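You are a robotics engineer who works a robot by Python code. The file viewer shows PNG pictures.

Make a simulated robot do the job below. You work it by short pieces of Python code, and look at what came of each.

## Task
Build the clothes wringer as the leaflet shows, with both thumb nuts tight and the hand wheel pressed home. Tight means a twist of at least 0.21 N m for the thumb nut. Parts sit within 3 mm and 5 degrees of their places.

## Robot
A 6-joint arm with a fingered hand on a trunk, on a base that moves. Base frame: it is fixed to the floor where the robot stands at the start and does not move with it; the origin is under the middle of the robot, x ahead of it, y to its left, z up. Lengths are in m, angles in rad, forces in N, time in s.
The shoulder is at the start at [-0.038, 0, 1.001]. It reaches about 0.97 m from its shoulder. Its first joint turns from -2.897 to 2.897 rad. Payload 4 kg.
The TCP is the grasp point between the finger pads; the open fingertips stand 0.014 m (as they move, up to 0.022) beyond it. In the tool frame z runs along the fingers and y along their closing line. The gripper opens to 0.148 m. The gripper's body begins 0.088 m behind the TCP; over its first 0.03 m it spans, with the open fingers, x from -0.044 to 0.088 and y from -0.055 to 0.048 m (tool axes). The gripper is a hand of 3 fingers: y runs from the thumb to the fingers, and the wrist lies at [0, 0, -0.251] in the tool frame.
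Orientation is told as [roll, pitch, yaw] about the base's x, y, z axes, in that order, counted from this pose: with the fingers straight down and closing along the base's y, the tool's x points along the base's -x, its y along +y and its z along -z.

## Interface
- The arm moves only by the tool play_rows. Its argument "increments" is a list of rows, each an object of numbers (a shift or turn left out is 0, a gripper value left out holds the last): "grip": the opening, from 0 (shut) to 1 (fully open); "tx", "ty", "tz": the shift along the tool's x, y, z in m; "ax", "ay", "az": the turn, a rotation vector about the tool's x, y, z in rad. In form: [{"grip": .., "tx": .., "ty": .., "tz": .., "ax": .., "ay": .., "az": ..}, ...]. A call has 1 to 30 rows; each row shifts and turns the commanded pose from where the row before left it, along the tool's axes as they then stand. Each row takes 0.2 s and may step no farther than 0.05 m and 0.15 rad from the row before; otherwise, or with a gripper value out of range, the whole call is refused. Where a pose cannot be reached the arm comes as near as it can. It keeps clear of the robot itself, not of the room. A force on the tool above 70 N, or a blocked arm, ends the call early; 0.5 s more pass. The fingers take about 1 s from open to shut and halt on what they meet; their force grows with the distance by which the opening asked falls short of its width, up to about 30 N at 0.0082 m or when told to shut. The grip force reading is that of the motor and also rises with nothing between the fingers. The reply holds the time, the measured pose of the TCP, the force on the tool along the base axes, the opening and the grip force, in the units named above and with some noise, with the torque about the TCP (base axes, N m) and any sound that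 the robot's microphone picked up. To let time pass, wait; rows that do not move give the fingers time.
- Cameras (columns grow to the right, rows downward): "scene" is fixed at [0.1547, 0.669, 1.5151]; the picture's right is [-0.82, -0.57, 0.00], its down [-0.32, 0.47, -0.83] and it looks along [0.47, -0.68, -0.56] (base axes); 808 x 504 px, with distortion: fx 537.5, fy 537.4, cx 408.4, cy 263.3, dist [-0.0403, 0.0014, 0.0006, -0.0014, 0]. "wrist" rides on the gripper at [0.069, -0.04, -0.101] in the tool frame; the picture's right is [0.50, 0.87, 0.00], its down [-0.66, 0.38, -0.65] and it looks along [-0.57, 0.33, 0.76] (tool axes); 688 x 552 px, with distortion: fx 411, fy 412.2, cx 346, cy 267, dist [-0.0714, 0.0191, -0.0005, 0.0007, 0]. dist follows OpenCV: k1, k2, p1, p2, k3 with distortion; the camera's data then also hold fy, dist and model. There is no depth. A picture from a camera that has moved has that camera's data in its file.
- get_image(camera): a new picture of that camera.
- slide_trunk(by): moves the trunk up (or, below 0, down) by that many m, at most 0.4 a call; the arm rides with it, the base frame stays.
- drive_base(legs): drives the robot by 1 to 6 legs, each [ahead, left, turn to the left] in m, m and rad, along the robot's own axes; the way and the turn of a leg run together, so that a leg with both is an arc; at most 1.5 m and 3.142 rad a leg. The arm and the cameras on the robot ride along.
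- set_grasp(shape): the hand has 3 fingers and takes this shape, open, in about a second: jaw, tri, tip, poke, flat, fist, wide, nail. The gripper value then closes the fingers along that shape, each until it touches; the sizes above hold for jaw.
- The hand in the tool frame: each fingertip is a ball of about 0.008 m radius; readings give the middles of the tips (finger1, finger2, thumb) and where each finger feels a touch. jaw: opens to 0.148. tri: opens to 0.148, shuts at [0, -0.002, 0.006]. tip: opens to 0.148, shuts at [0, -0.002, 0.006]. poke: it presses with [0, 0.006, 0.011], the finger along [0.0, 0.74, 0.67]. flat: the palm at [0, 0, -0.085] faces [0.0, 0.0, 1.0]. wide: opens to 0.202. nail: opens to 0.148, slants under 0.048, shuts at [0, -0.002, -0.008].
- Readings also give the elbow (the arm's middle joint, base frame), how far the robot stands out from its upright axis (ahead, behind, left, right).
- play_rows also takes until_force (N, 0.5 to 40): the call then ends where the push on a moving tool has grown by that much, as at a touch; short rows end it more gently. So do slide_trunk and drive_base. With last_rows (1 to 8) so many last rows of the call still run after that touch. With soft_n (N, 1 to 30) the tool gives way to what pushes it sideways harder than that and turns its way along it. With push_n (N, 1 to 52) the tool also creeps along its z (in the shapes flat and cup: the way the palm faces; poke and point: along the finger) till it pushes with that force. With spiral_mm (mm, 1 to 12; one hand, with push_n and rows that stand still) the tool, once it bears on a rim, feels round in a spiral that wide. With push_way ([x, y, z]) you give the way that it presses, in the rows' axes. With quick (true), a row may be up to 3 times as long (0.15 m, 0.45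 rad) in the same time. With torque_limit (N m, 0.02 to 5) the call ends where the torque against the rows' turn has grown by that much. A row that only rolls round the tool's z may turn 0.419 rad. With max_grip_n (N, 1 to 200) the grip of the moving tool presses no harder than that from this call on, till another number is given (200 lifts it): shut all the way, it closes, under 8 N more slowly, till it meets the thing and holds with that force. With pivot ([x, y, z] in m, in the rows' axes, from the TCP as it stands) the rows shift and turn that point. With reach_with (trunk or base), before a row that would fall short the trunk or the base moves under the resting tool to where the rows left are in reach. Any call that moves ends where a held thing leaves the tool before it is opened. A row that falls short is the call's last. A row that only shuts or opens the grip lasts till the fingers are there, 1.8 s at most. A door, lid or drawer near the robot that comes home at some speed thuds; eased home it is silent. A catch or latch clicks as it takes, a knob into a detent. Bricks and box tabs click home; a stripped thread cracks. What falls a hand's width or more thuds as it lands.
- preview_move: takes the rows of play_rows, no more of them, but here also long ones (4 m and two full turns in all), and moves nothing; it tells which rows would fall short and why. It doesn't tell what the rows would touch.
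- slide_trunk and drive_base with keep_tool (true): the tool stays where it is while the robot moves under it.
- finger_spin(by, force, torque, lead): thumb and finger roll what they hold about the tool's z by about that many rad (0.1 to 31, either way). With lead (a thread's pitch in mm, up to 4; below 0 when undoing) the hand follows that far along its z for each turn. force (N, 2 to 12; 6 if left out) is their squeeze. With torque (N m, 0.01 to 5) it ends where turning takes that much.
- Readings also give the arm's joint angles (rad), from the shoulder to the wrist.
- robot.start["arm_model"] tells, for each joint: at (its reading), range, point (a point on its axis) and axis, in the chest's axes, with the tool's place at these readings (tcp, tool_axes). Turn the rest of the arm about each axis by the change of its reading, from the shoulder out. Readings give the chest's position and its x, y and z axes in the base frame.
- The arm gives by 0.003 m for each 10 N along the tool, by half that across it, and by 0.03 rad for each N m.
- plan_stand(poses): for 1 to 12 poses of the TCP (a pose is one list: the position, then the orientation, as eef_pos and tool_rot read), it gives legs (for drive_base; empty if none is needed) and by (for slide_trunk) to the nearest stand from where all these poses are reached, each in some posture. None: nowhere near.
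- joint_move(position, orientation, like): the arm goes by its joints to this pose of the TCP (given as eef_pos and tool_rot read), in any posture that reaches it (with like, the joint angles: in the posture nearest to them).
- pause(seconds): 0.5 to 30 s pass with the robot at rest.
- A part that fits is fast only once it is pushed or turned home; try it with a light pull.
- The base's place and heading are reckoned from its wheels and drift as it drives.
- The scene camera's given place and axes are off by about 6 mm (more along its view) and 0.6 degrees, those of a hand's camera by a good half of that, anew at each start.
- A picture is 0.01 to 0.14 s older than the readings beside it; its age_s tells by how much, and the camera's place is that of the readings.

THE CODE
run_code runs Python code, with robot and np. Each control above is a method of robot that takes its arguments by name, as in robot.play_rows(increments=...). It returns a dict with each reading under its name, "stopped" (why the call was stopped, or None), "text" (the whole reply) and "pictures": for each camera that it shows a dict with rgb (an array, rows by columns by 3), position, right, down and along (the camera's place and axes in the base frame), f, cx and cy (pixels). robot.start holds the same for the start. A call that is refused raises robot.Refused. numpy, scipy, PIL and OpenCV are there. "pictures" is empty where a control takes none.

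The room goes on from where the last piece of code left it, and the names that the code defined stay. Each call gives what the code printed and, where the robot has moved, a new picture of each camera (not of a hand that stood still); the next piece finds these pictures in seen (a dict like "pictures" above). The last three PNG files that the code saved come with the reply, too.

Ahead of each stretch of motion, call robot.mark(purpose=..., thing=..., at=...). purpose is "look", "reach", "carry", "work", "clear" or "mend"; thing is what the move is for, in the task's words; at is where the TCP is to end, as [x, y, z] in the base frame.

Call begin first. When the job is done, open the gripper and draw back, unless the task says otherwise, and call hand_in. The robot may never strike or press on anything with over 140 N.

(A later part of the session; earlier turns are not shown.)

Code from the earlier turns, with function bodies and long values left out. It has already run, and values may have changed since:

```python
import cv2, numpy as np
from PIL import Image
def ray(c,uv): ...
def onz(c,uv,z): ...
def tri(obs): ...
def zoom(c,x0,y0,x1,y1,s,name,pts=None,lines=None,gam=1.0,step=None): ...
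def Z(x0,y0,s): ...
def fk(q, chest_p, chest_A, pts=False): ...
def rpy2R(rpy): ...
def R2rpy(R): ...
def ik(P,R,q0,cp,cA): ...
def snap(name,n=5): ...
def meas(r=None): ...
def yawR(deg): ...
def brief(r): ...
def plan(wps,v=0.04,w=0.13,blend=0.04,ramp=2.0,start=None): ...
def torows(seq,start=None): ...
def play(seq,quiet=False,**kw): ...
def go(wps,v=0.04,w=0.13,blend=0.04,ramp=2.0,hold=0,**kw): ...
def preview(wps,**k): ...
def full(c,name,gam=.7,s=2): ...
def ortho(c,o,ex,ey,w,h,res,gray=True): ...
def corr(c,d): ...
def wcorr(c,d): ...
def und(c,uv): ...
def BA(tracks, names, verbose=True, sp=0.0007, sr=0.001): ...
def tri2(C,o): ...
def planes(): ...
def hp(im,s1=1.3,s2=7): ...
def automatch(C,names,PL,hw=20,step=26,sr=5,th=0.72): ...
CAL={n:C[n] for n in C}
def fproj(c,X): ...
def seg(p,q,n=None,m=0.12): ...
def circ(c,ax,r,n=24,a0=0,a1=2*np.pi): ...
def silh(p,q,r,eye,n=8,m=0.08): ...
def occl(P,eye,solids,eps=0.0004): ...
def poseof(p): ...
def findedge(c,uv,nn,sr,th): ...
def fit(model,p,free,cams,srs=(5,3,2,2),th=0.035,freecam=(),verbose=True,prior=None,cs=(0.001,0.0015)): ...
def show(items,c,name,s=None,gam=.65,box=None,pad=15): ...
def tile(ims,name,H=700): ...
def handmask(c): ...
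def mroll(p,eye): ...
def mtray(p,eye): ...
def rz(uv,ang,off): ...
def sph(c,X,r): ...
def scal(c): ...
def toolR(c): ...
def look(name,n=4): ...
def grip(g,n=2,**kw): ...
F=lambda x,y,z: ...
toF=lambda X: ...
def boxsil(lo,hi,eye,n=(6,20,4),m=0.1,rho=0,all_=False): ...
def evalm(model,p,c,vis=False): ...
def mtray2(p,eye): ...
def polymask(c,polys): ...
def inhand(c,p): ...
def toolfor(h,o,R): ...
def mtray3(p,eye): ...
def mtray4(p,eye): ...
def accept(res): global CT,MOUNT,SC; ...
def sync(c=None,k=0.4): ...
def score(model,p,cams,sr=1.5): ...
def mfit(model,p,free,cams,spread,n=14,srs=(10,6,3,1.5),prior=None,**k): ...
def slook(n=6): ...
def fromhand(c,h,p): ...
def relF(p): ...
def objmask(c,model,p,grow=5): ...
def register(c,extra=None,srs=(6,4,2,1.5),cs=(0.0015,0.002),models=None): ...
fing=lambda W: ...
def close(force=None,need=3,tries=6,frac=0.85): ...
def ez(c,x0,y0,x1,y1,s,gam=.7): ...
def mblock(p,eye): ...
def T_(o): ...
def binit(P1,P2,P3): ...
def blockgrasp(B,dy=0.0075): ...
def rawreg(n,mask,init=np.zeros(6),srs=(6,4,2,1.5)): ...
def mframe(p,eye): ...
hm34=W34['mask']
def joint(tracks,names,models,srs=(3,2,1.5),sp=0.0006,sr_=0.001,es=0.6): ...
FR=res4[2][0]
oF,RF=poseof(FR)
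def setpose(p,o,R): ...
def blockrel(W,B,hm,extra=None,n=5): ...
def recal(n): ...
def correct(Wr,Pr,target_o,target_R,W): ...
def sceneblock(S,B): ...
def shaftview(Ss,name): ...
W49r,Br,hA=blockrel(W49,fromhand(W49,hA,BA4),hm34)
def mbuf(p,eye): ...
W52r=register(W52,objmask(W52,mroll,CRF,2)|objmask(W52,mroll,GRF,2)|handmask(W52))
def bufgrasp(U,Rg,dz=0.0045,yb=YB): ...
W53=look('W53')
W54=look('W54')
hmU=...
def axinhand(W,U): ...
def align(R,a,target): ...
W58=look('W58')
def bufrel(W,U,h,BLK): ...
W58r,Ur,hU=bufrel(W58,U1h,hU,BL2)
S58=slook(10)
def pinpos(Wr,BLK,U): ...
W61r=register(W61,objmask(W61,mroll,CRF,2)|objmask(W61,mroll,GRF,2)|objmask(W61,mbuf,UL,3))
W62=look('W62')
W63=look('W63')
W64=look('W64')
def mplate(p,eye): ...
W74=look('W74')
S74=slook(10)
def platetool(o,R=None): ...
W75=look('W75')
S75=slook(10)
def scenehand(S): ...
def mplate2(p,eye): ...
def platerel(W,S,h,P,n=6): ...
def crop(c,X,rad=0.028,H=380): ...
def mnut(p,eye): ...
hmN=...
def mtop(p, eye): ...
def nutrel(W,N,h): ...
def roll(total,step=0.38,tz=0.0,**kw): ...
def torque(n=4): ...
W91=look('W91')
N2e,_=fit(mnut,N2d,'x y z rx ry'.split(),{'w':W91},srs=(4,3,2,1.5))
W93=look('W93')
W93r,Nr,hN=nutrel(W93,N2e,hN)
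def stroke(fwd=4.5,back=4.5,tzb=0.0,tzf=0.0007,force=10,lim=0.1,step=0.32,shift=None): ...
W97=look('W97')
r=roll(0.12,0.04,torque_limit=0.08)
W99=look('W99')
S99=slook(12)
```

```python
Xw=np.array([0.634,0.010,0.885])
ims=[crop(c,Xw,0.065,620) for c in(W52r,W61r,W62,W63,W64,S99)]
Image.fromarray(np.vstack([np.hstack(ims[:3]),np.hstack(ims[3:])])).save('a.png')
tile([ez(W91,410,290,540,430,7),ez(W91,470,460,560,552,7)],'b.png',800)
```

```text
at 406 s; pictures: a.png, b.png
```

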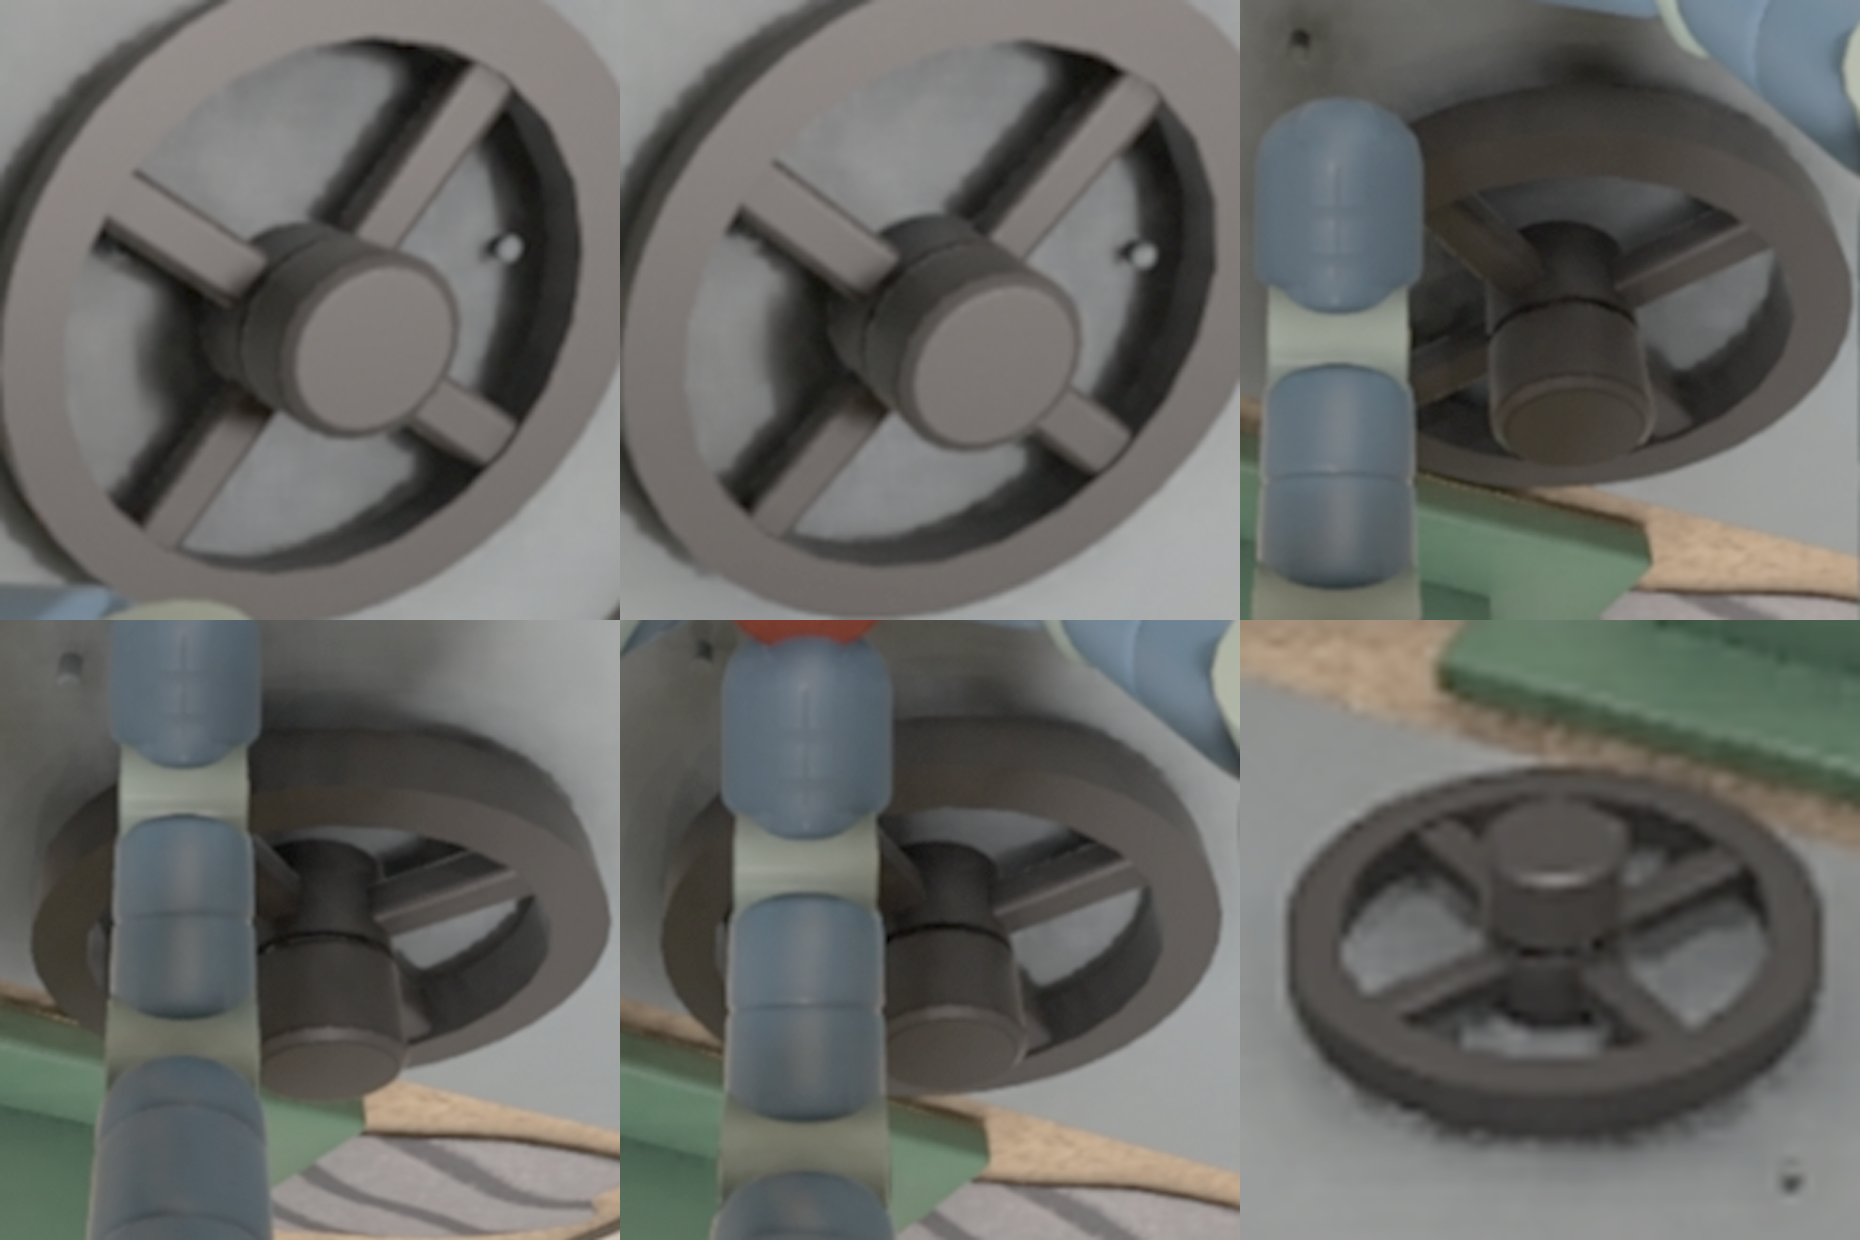

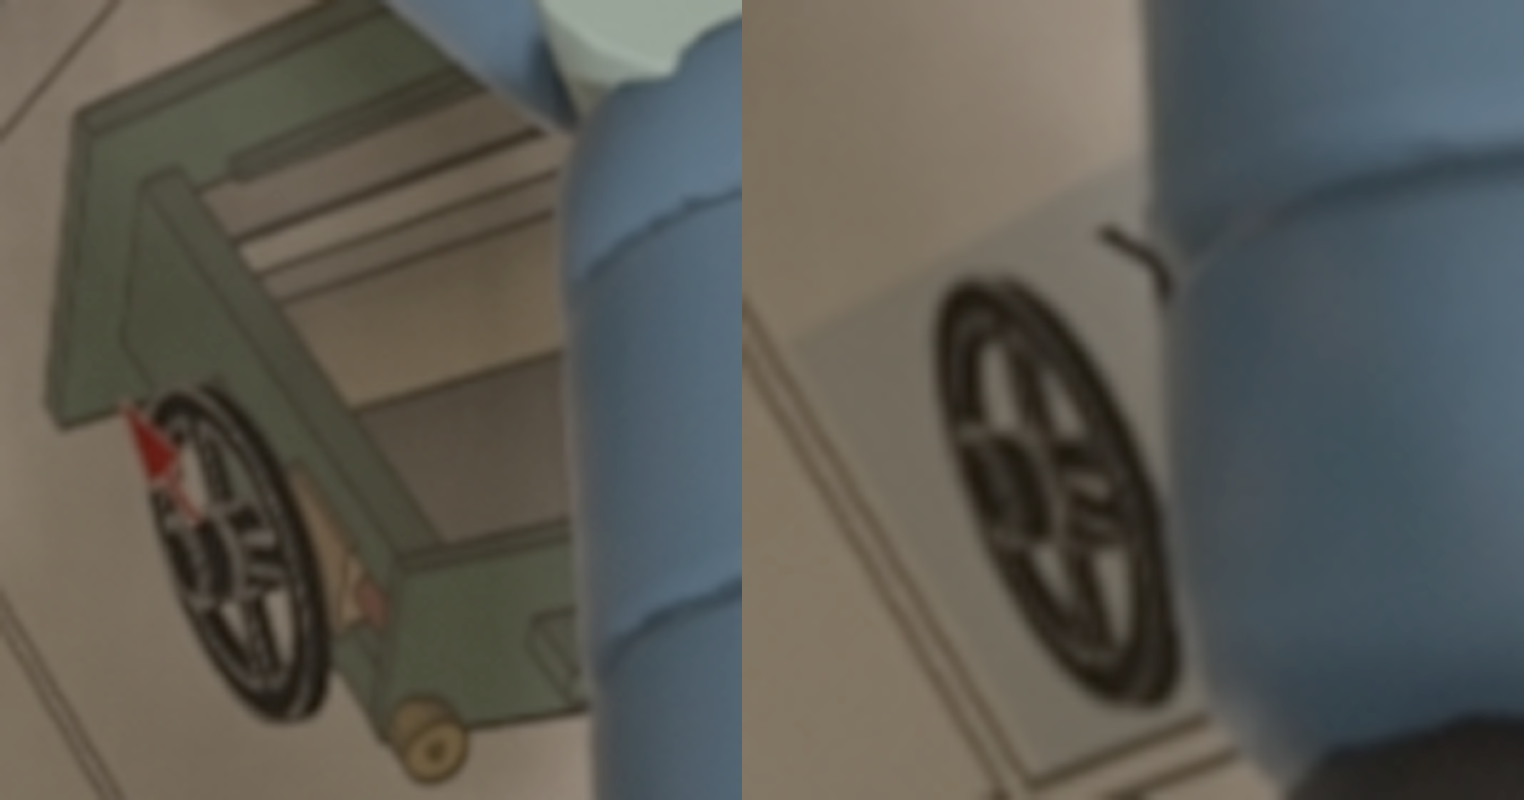

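```python
def mwheel(p,eye):
    Ro,Ri,z1,z2,rh,zh,rk,H,sw,s1,s2=[p[k] for k in 'Ro Ri z1 z2 rh zh rk H sw s1 s2'.split()];Z=(0,0,1)
    E=[circ((0,0,z),Z,r_,72) for z in(z1,z2) for r_ in(Ro,Ri)]
    E+=silh((0,0,0),(0,0,zh),rh,eye,6,.12)+silh((0,0,zh),(0,0,H),rk,eye,6,.15)+silh((0,0,z1),(0,0,z2),Ro,eye,3,.25)
    E+=[circ((0,0,0),Z,rh,24),circ((0,0,zh),Z,rk,24),circ((0,0,H-0.0005),Z,rk-0.0004,28)]
    if p.get('rb'): E.append(circ((0,0,0),Z,p['rb'],16))
    S=[('c',(0,0,0),(0,0,zh),rh-.0002),('c',(0,0,zh),(0,0,H-.001),rk-.0005)]
    for a in range(4):
        u=np.array([np.cos(a*np.pi/2),np.sin(a*np.pi/2),0]);v=np.array([-u[1],u[0],0])
        for k in(1,-1):
            for z in(s1,s2): E.append(seg(u*rh+v*k*sw+[0,0,z],u*Ri+v*k*sw+[0,0,z],6,.15))
    S+=[('b',(-Ri,-sw+.0003,s1+.0003),(Ri,sw-.0003,s2-.0003)),('b',(-sw+.0003,-Ri,s1+.0003),(sw-.0003,Ri,s2-.0003))]
    # rim occlusion: handled by hand
    P=[];ey=np.array(eye)
    def hidden(Q):
        t=np.linspace(0.0008,0.13,130)[None,:,None];d=(ey-Q);d/=np.linalg.norm(d,axis=1)[:,None];Y=Q[:,None,:]+t*d[:,None,:];rr=np.hypot(Y[...,0],Y[...,1])
        return ((rr>Ri+.0002)&(rr<Ro-.0002)&(Y[...,2]>z1+.0002)&(Y[...,2]<z2-.0002)).any(1)
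    if WHEELVIS[0]: E=[(e[0],e[1],~hidden(e[0])) for e in E]
    return E,S
WHEELVIS=[True]
_evalm=evalm
def evalm(model,p,c,vis=False):
    WHEELVIS[0]=vis;return _evalm(model,p,c,vis)
WH=dict(x=0.634,y=0.010,z=0.8715,yaw=0.,rx=FR['rx'],ry=FR['ry'],Ro=0.056,Ri=0.045,z1=0.010,z2=0.022,rh=0.011,zh=0.022,rk=0.0125,H=0.04,sw=0.0035,s1=0.012,s2=0.02)
top,_=tri([(W52r,(564,102)),(W62,(425,388)),(S99,(394.3,285.7))]);print(top,_)
sp=onz(W52r,(588,50),0.891)-onz(W52r,(519,143),0.891);print(np.degrees(np.arctan2(sp[1],sp[0])))
WH.update(x=top[0],y=top[1],yaw=np.arctan2(sp[1],sp[0]),H=top[2]-0.8715)
ims=[cv2.resize(show([(mwheel,WH)],c,None),(620,620)) for c in(W52r,W62,dict(S99))]
Image.fromarray(np.hstack(ims)).save('a.png')
```

```text
[0.6349 0.0114 0.9052] [array([-0.1, -3.5]), array([-1.2, -6.2]), array([-1.3, -2.2])]
159.16760020656523
at 406 s; pictures: a.png
```

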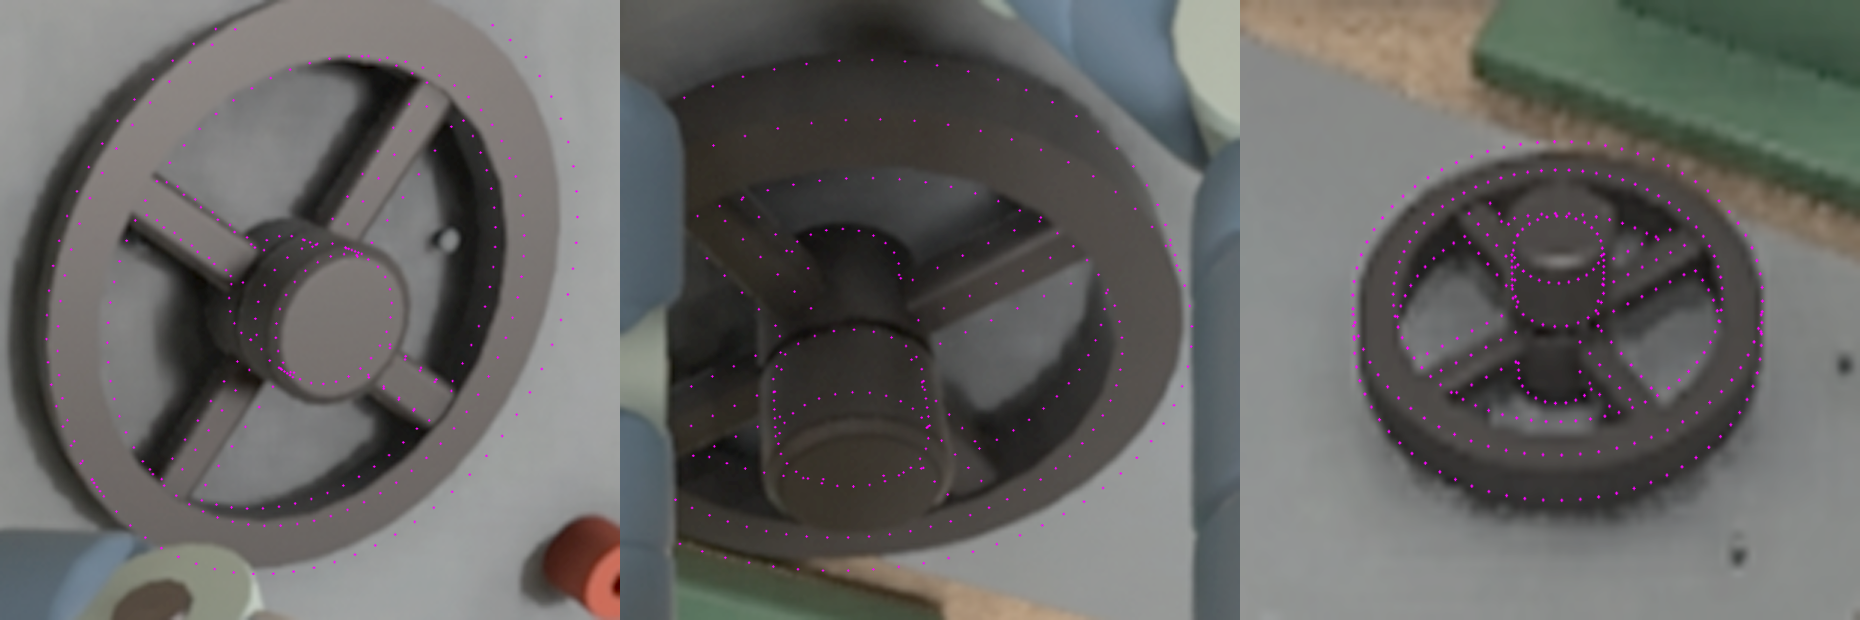

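```python
WH.update(x=0.6335,y=0.0085,H=0.042,rk=0.014,rh=0.0125,z1=0.008,z2=0.02,Ro=0.055,Ri=0.044,zh=0.024,s1=0.011,s2=0.019)
cams={}
for n,c in dict(W49=W49r,W52=W52r,W58=W58r,W61=W61r,W62=W62,W63=W63,W64=W64,W54=W54,W53=W53).items():
    c=dict(c);c['mask']=handmask(c)|(hmU if n in('W58','W64') else False)|(hm34 if n=='W49' else False);cams[n]=c
cams['S']=dict(S99,mask=np.zeros((504,808),bool))
WH1,_=fit(mwheel,WH,'x y Ro Ri z1 z2'.split(),cams,srs=(6,4,3),th=0.025)
WH1,cc=fit(mwheel,WH1,'x y yaw Ro Ri z1 z2 rh zh rk H sw s1 s2'.split(),cams,srs=(4,3,2,1.5),th=0.025,freecam=('W62','W63','W64','W54','W53'),cs=(0.0007,0.001))
ims=[cv2.resize(show([(mwheel,WH1)],cc[k],None),(620,620)) for k in('W52','W62','S','W63','W54','W61')]
Image.fromarray(np.vstack([np.hstack(ims[:3]),np.hstack(ims[3:])])).save('a.png')
```

```text
x=0.6351±0.0, y=0.0101±0.0, Ro=0.0560±0.0, Ri=0.0446±0.0, z1=0.0068±0.1, z2=0.0187±0.0
   {'W49': (351, 0.48), 'W52': (327, 0.61), 'W58': (327, 0.54), 'W61': (336, 0.93), 'W62': (235, 0.8), 'W63': (233, 0.65), 'W64': (182, 0.56), 'W54': (60, 1.27), 'W53': (91, 0.83), 'S': (346, 0.43)} 
x=0.6352±0.0, y=0.0103±0.0, yaw=160.29°±0.06, Ro=0.0560±0.0, Ri=0.0448±0.0, z1=0.0060±0.1, z2=0.0178±0.1, rh=0.0147±0.1, zh=0.0222±0.1, rk=0.0148±0.0, H=0.0406±0.1, sw=0.0040±0.0, s1=0.0149±0.1, s2=0.0163±0.1
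   {'W49': (353, 0.42), 'W52': (341, 0.37), 'W58': (335, 0.34), 'W61': (292, 0.81), 'W62': (240, 0.36), 'W63': (209, 0.32), 'W64': (182, 0.33), 'W54': (92, 0.27), 'W53': (113, 0.26), 'S': (350, 0.25)} [-0.3 -0.1 -0.6  1.2  0.2 -0.1 -0.3  0.7 -0.2  1.3 -0.3 -0.  -0.1  0.4 -0.4  1.2  0.4 -0.   0.9 -0.9 -0.1  0.2 -0.1  0.1  0.6 -0.8 -1.6  0.4  0.1
  0.3]
at 406 s; pictures: a.png
```

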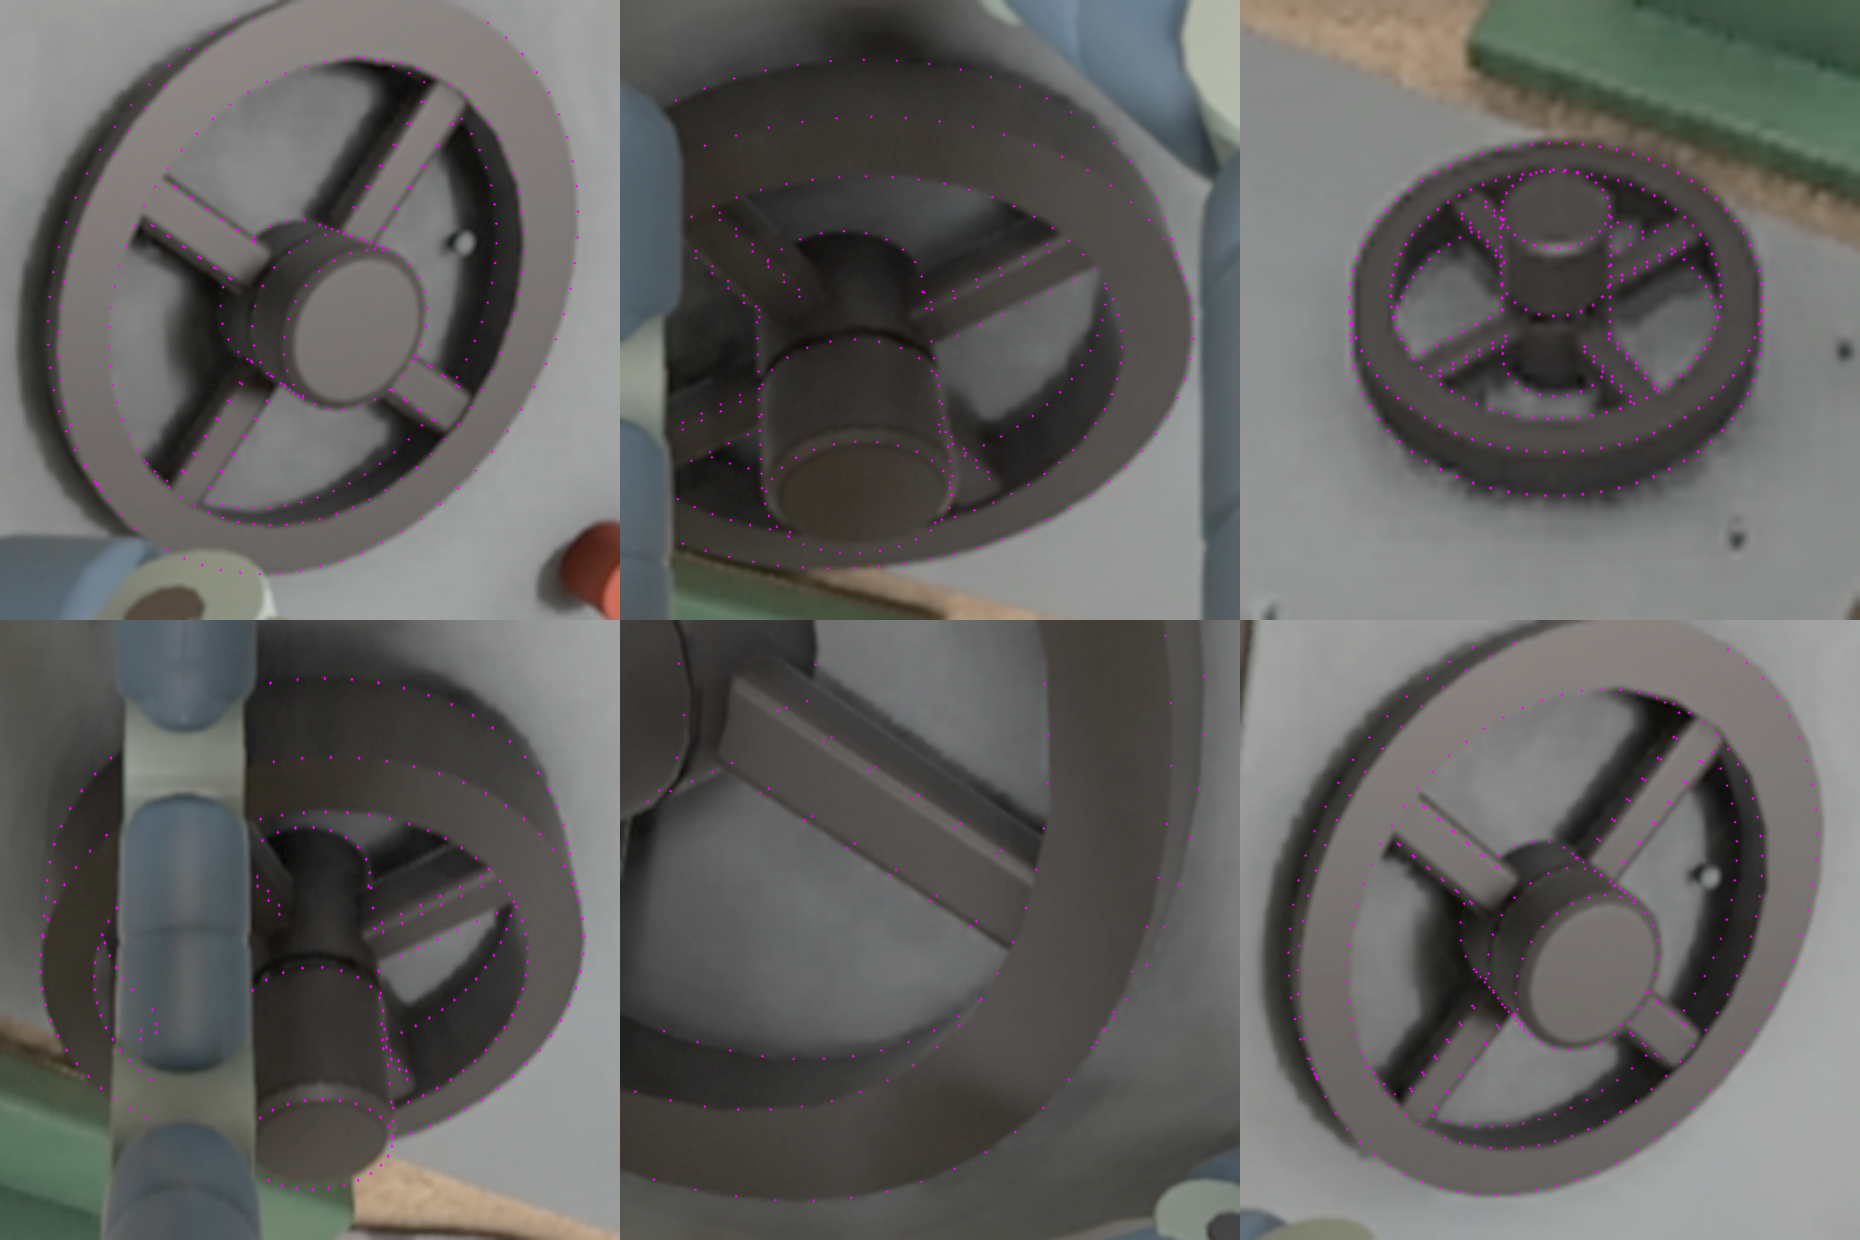

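```python
def enh(c,box,s,lo=None,hi=None):
    x0,y0,x1,y1=box;a=cv2.resize(c['rgb'][y0:y1,x0:x1],None,fx=s,fy=s,interpolation=cv2.INTER_CUBIC).astype(np.float32)
    lo=np.percentile(a,1) if lo is None else lo;hi=np.percentile(a,99.5) if hi is None else hi
    return (255*np.clip((a-lo)/(hi-lo),0,1)**0.8).astype(np.uint8)
Image.fromarray(enh(W93,(0,0,340,360),3.5)).save('a.png')
Image.fromarray(enh(W97,(390,0,688,420),3.2)).save('b.png')
Image.fromarray(enh(W99,(0,0,460,552),2.4)).save('c.png')
```

```text
at 406 s; pictures: a.png, b.png, c.png
```

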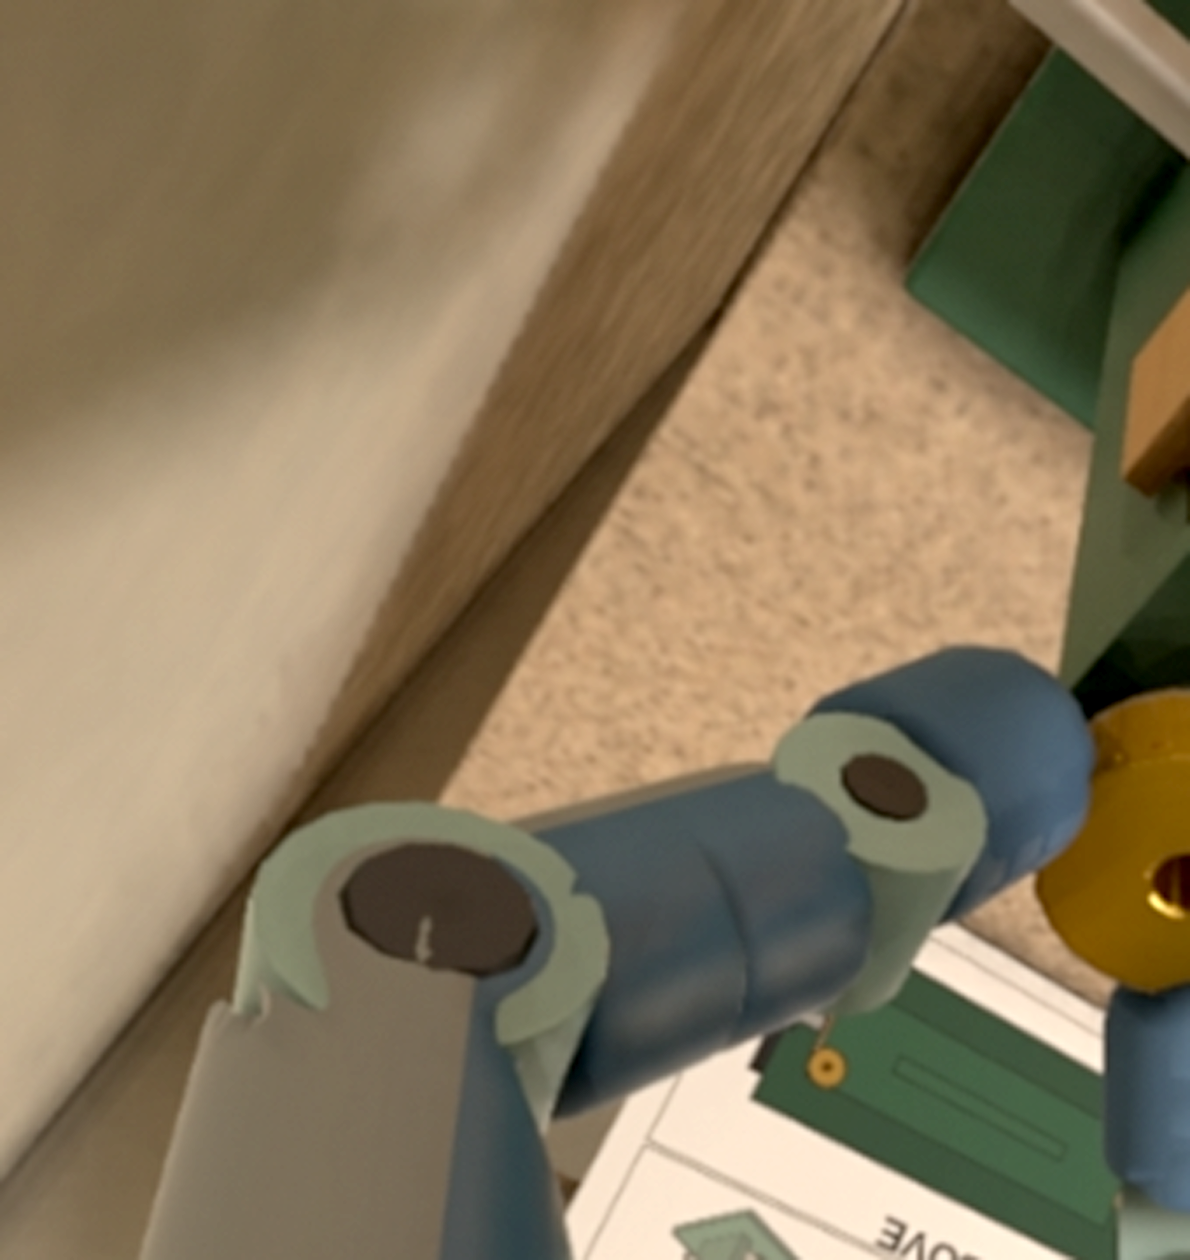

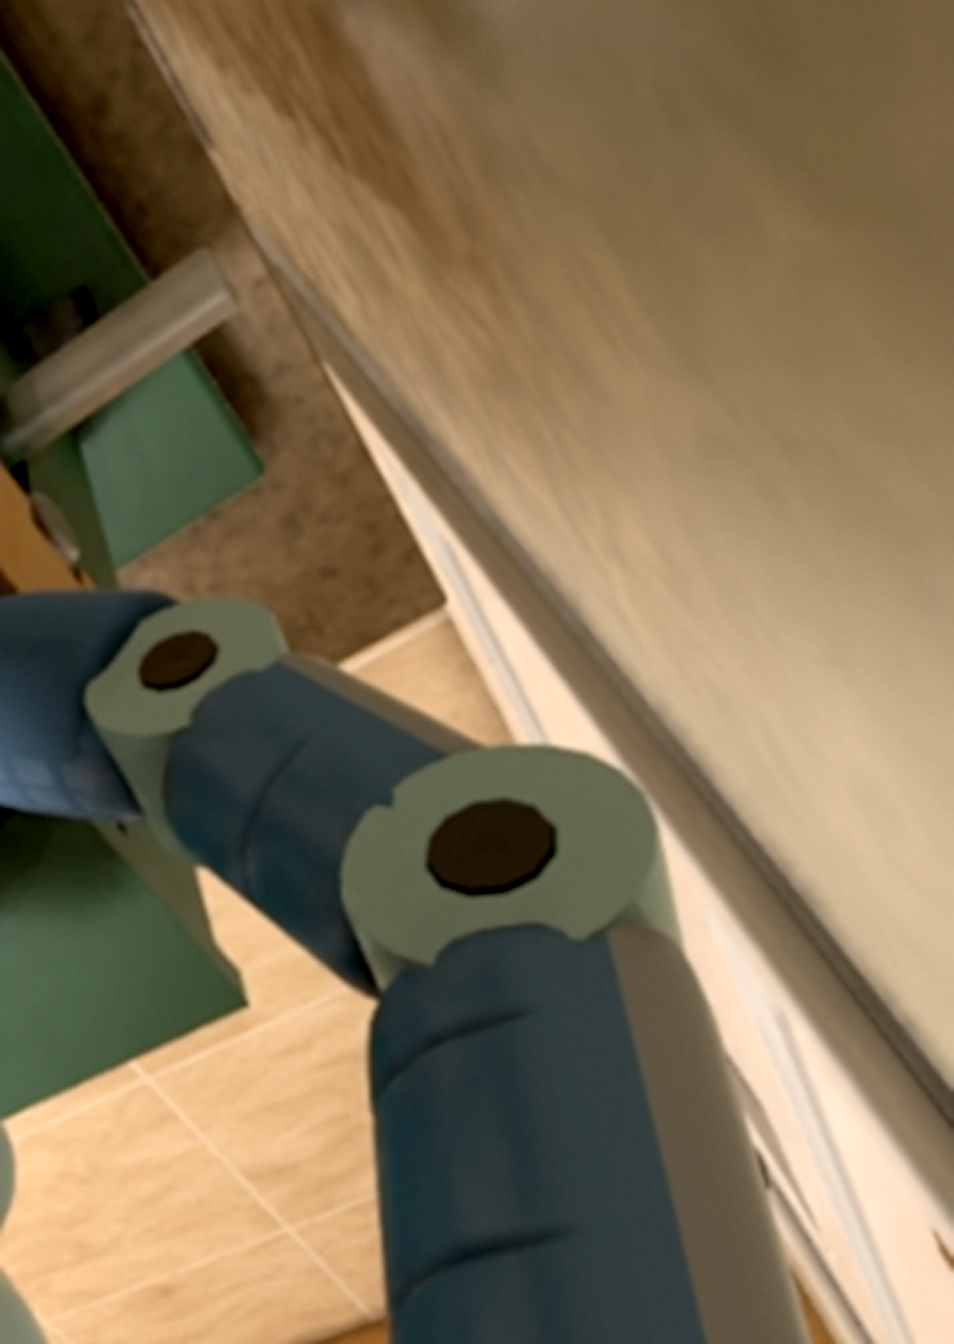

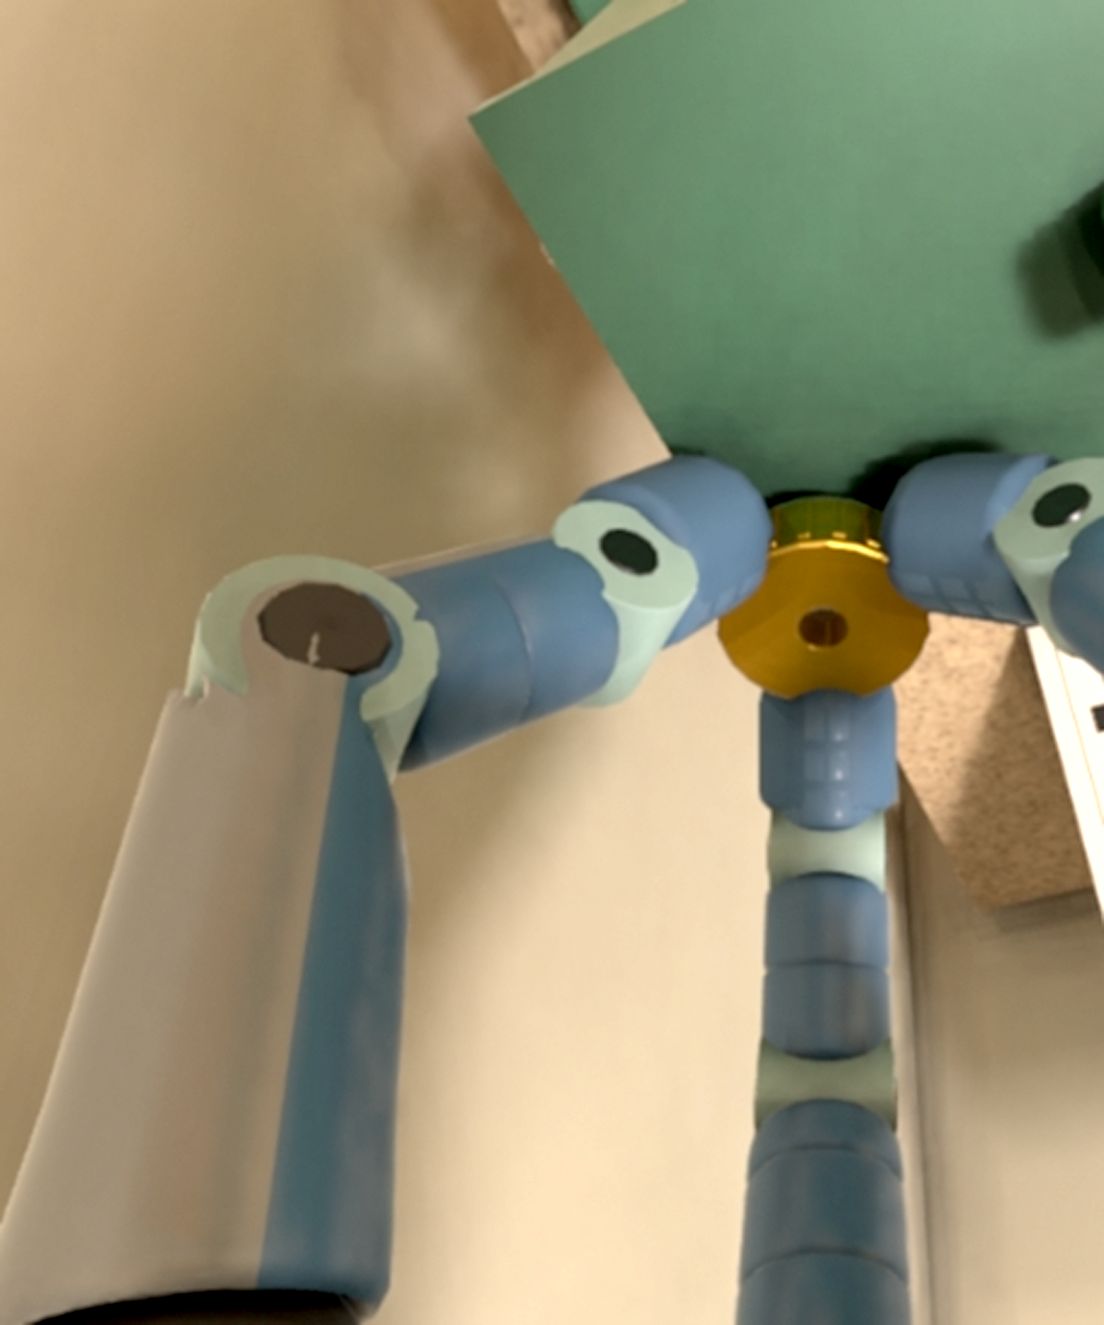

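```python
for n in('W95','W96','W97','W98','W99'):
    c=CAL[n];c['mask']=hmN|handmask(c);print(n,end=' ');globals()[n+'r']=register(c,objmask(c,mnut,setpose(N2e,F(0.028,-0.128,0.196),RF),5),models=mtop)
def azim(c,uvs):
    out=[]
    for uv in uvs:
        o,d=ray(c,uv);o=toF(o);d=RF.T@d;out.append((o[:2].round(4),round(float(np.degrees(np.arctan2(d[1],d[0]))),2),round(float(np.degrees(np.arcsin(d[2]/np.linalg.norm(d)))),1)))
    return out
print('corner W93',azim(W93r,[(0,337),(74.3,244.3),(150,153),(205.7,91.4)]))
print('corner W99',azim(W99r,[(376,345),(380,440),(384,540)]))
print('casing W97',azim(W97r,[(390+300/3.2,290/3.2),(390+560/3.2,600/3.2),(390+940/3.2,1100/3.2)]))
print('corner S',azim(S99,[(323,10),(326,50),(327.5,80)]))
ZTB=-0.016
def onF(c,uv,z):
    o,d=ray(c,uv);o=toF(o);d=RF.T@d;return (o+d*(z-o[2])/d[2]).round(4)
print('table end',[onF(W93r,np.array(p)/3.5,ZTB) for p in[(900,15),(720,320),(450,790)]],[onF(W97r,np.array(p)/3.2+[390,0],ZTB) for p in[(130,10),(325,365),(445,600)]],onF(W99r,np.array((985,905))/2.4,ZTB))
print('reflected',[onF(W93r,np.array(p)/3.5,ZTB) for p in[(675,20),(550,260),(420,520),(310,760)]])
print('table z',toF([0.7,-0.3,0.863]))
full(S99,'s.png',0.6)
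```

```text
W95 
   {'c': (137, 0.52)} [ 0.5 -1.1  2.3 -0.8 -2.5 -2.6]
tool shift (frame mm) [ 0.7 -1.1  2.1]
W96 
   {'c': (132, 0.48)} [ 1.1 -1.   1.8 -1.7 -2.3 -2.3]
tool shift (frame mm) [ 1.3 -1.2  1.6]
W97 
   {'c': (126, 0.33)} [-1.3  0.7 -3.4  1.7  1.5  3. ]
tool shift (frame mm) [-1.5  1.  -3.2]
W98 
   {'c': (122, 0.33)} [ 0.6  0.  -2.4  1.   3.1  1.1]
tool shift (frame mm) [ 0.2  0.  -2.1]
W99 
   {'c': (43, 0.1)} [-0.2 -0.1  1.2 -0.6  1.  -0.4]
tool shift (frame mm) [-0.4 -0.2  1.1]
corner W93 [(array([-0.0364, -0.1787]), -8.84, -28.4), (array([-0.0364, -0.1787]), -8.56, -40.9), (array([-0.0364, -0.1787]), -8.05, -55.1), (array([-0.0364, -0.1787]), -6.77, -65.4)]
corner W99 [(array([-0.0489, -0.0936]), -17.71, -37.9), (array([-0.0489, -0.0936]), -18.11, -25.6), (array([-0.0489, -0.0936]), -18.41, -14.4)]
casing W97 [(array([ 0.0874, -0.1789]), -173.32, -66.2), (array([ 0.0874, -0.1789]), -172.09, -50.5), (array([ 0.0874, -0.1789]), -171.87, -28.7)]
corner S [(array([-0.3632,  0.9834]), -56.87, -10.0), (array([-0.3632,  0.9834]), -56.86, -13.6), (array([-0.3632,  0.9834]), -56.78, -16.5)]
table end [array([ 0.0357, -0.1961, -0.016 ]), array([ 0.1107, -0.1962, -0.016 ]), array([ 0.2739, -0.1976, -0.016 ])] [array([ 0.0236, -0.1933, -0.016 ]), array([-0.0681, -0.1915, -0.016 ]), array([-0.1463, -0.1889, -0.016 ])] [ 0.4143 -0.197  -0.016 ]
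reflected [array([ 0.0637, -0.2306, -0.016 ]), array([ 0.122 , -0.2315, -0.016 ]), array([ 0.1992, -0.2326, -0.016 ]), array([ 0.2886, -0.2325, -0.016 ])]
table z [ 0.0112 -0.0548 -0.0171]
at 406 s; pictures: s.png
```

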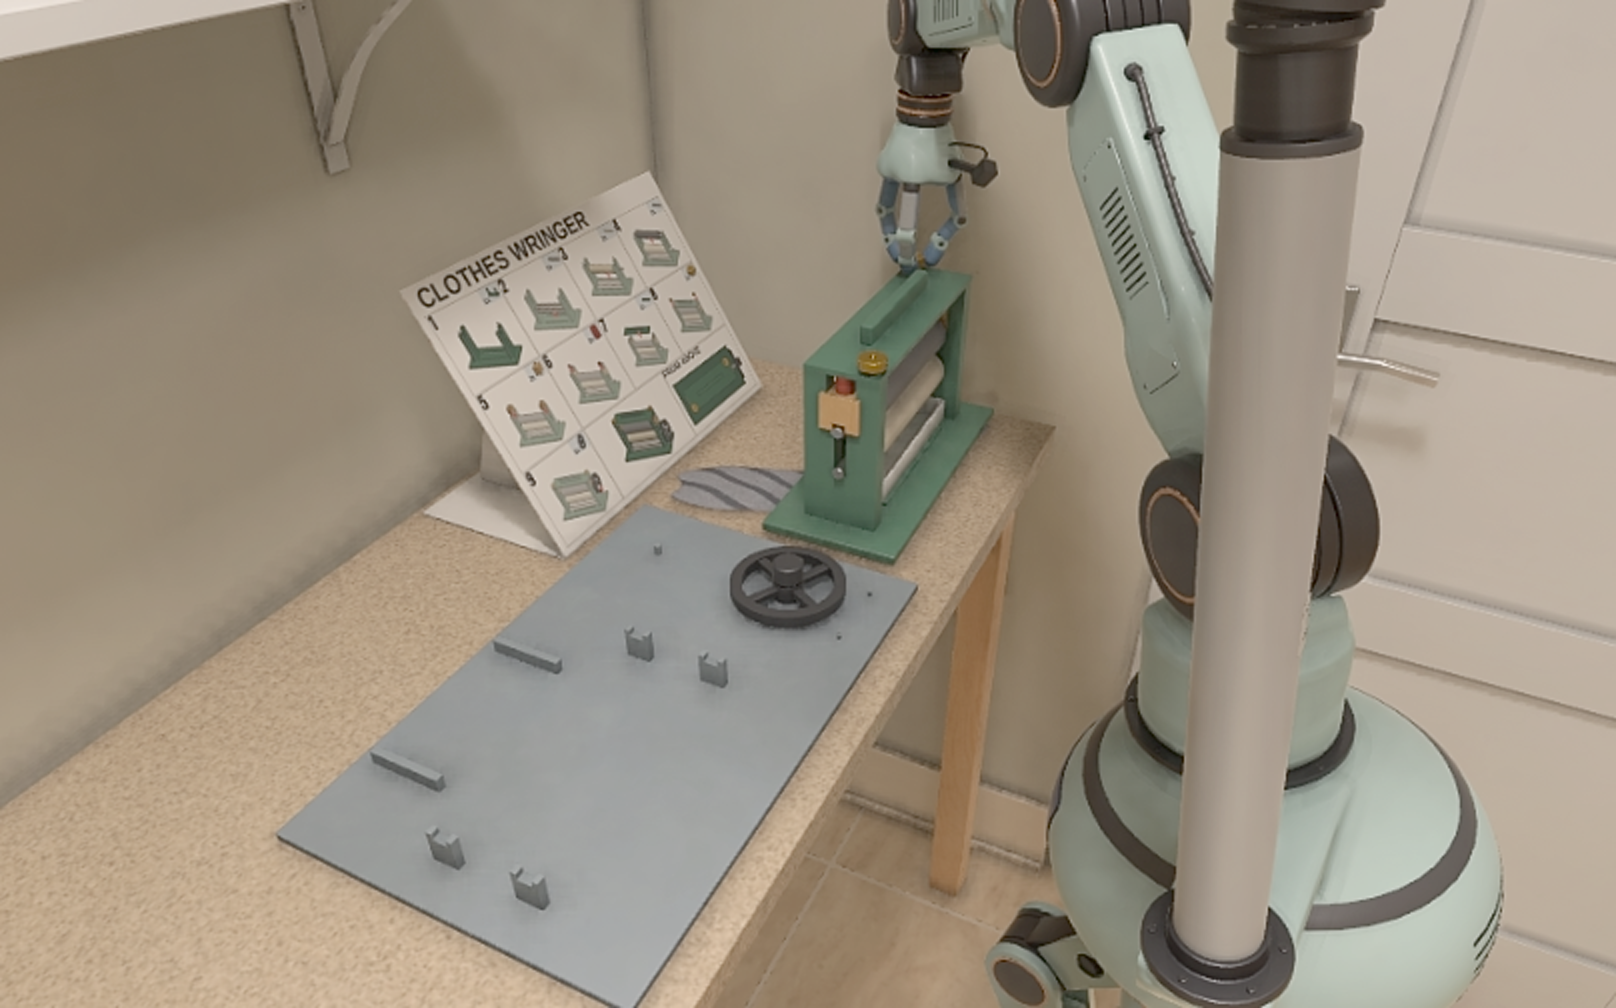

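```python
def intool(c,uv,ax,val):
    o,d=ray(c,uv);tp,tR=c['tool'];o=tR.T@(o-tp);d=tR.T@d;return (o+d*(val-o@ax)/(d@ax))
ex=np.array([1.,0,0])
for n,pip,dip in(('W55',(143,262),(266,230)),('W82',(127,259),(254,225)),('W54',(105,257),(237,219)),('W53',(84,254),(216,209)),('W46',(44,250),(184,198)),('W44',(8,252),(122,173))):
    c=CAL[n];print(n,c['tips'][2],'PIP',intool(c,pip,ex,0.0105).round(4),'DIP',intool(c,dip,ex,0.0095).round(4))
# scene silhouette of the hand at S84 / S66 with a metric grid in the tool frame
def toolgrid(S,W,name,ydir,box=(-.12,.12,-.33,.03),res=0.0004):
    tp,tR=W['tool'];v=tp-S['position'];v/=np.linalg.norm(v);u=np.cross(tR[:,2],v);u/=np.linalg.norm(u)
    im=ortho(S,tp+u*box[0]+tR[:,2]*box[2],u,tR[:,2],int((box[1]-box[0])/res),int((box[3]-box[2])/res),res,gray=False);im=np.ascontiguousarray((255*(im/255.)**.6).astype(np.uint8))
    for a in np.arange(-.12,.121,.02): x=int((a-box[0])/res);cv2.line(im,(x,0),(x,im.shape[0]),(255,255,0) if abs(a)>1e-6 else (255,0,0),1);cv2.putText(im,f'{a*1e3:.0f}',(x+2,12),0,0.4,(0,0,0),1)
    for a in np.arange(-.32,.03,.02): y=int((a-box[2])/res);cv2.line(im,(0,y),(im.shape[1],y),(255,255,0),1);cv2.putText(im,f'{a*1e3:.0f}',(2,y-2),0,0.4,(0,0,0),1)
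    print('u in tool',(tR.T@u).round(2),'view',(tR.T@v).round(2));return im
Image.fromarray(np.hstack([toolgrid(S74,W74,'',0),toolgrid(S75,W75,'',0),toolgrid(S58,W58,'',0)])).save('a.png')
```

```text
W55 [-0.0005, -0.0151, 0.0062] PIP [ 0.0105 -0.0477 -0.0438] DIP [ 0.0095 -0.0269 -0.0181]
W82 [0.0003, -0.0201, 0.0063] PIP [ 0.0105 -0.0504 -0.0445] DIP [ 0.0095 -0.0301 -0.0182]
W54 [-0.0009, -0.0248, 0.006] PIP [ 0.0105 -0.0537 -0.046 ] DIP [ 0.0095 -0.0344 -0.0188]
W53 [0.0, -0.0316, 0.0059] PIP [ 0.0105 -0.0568 -0.0471] DIP [ 0.0095 -0.0397 -0.0185]
W46 [-0.0007, -0.0405, 0.0058] PIP [ 0.0105 -0.0622 -0.0494] DIP [ 0.0095 -0.0472 -0.0196]
W44 [-0.0001, -0.0579, 0.0059] PIP [ 0.0105 -0.0661 -0.0523] DIP [ 0.0095 -0.0611 -0.0204]
u in tool [-0.77 -0.63  0.  ] view [-0.49  0.59  0.64]
u in tool [-0.63 -0.78 -0.  ] view [-0.69  0.56  0.45]
u in tool [ 0.59 -0.81 -0.  ] view [-0.73 -0.53  0.44]
at 406 s; pictures: a.png
```

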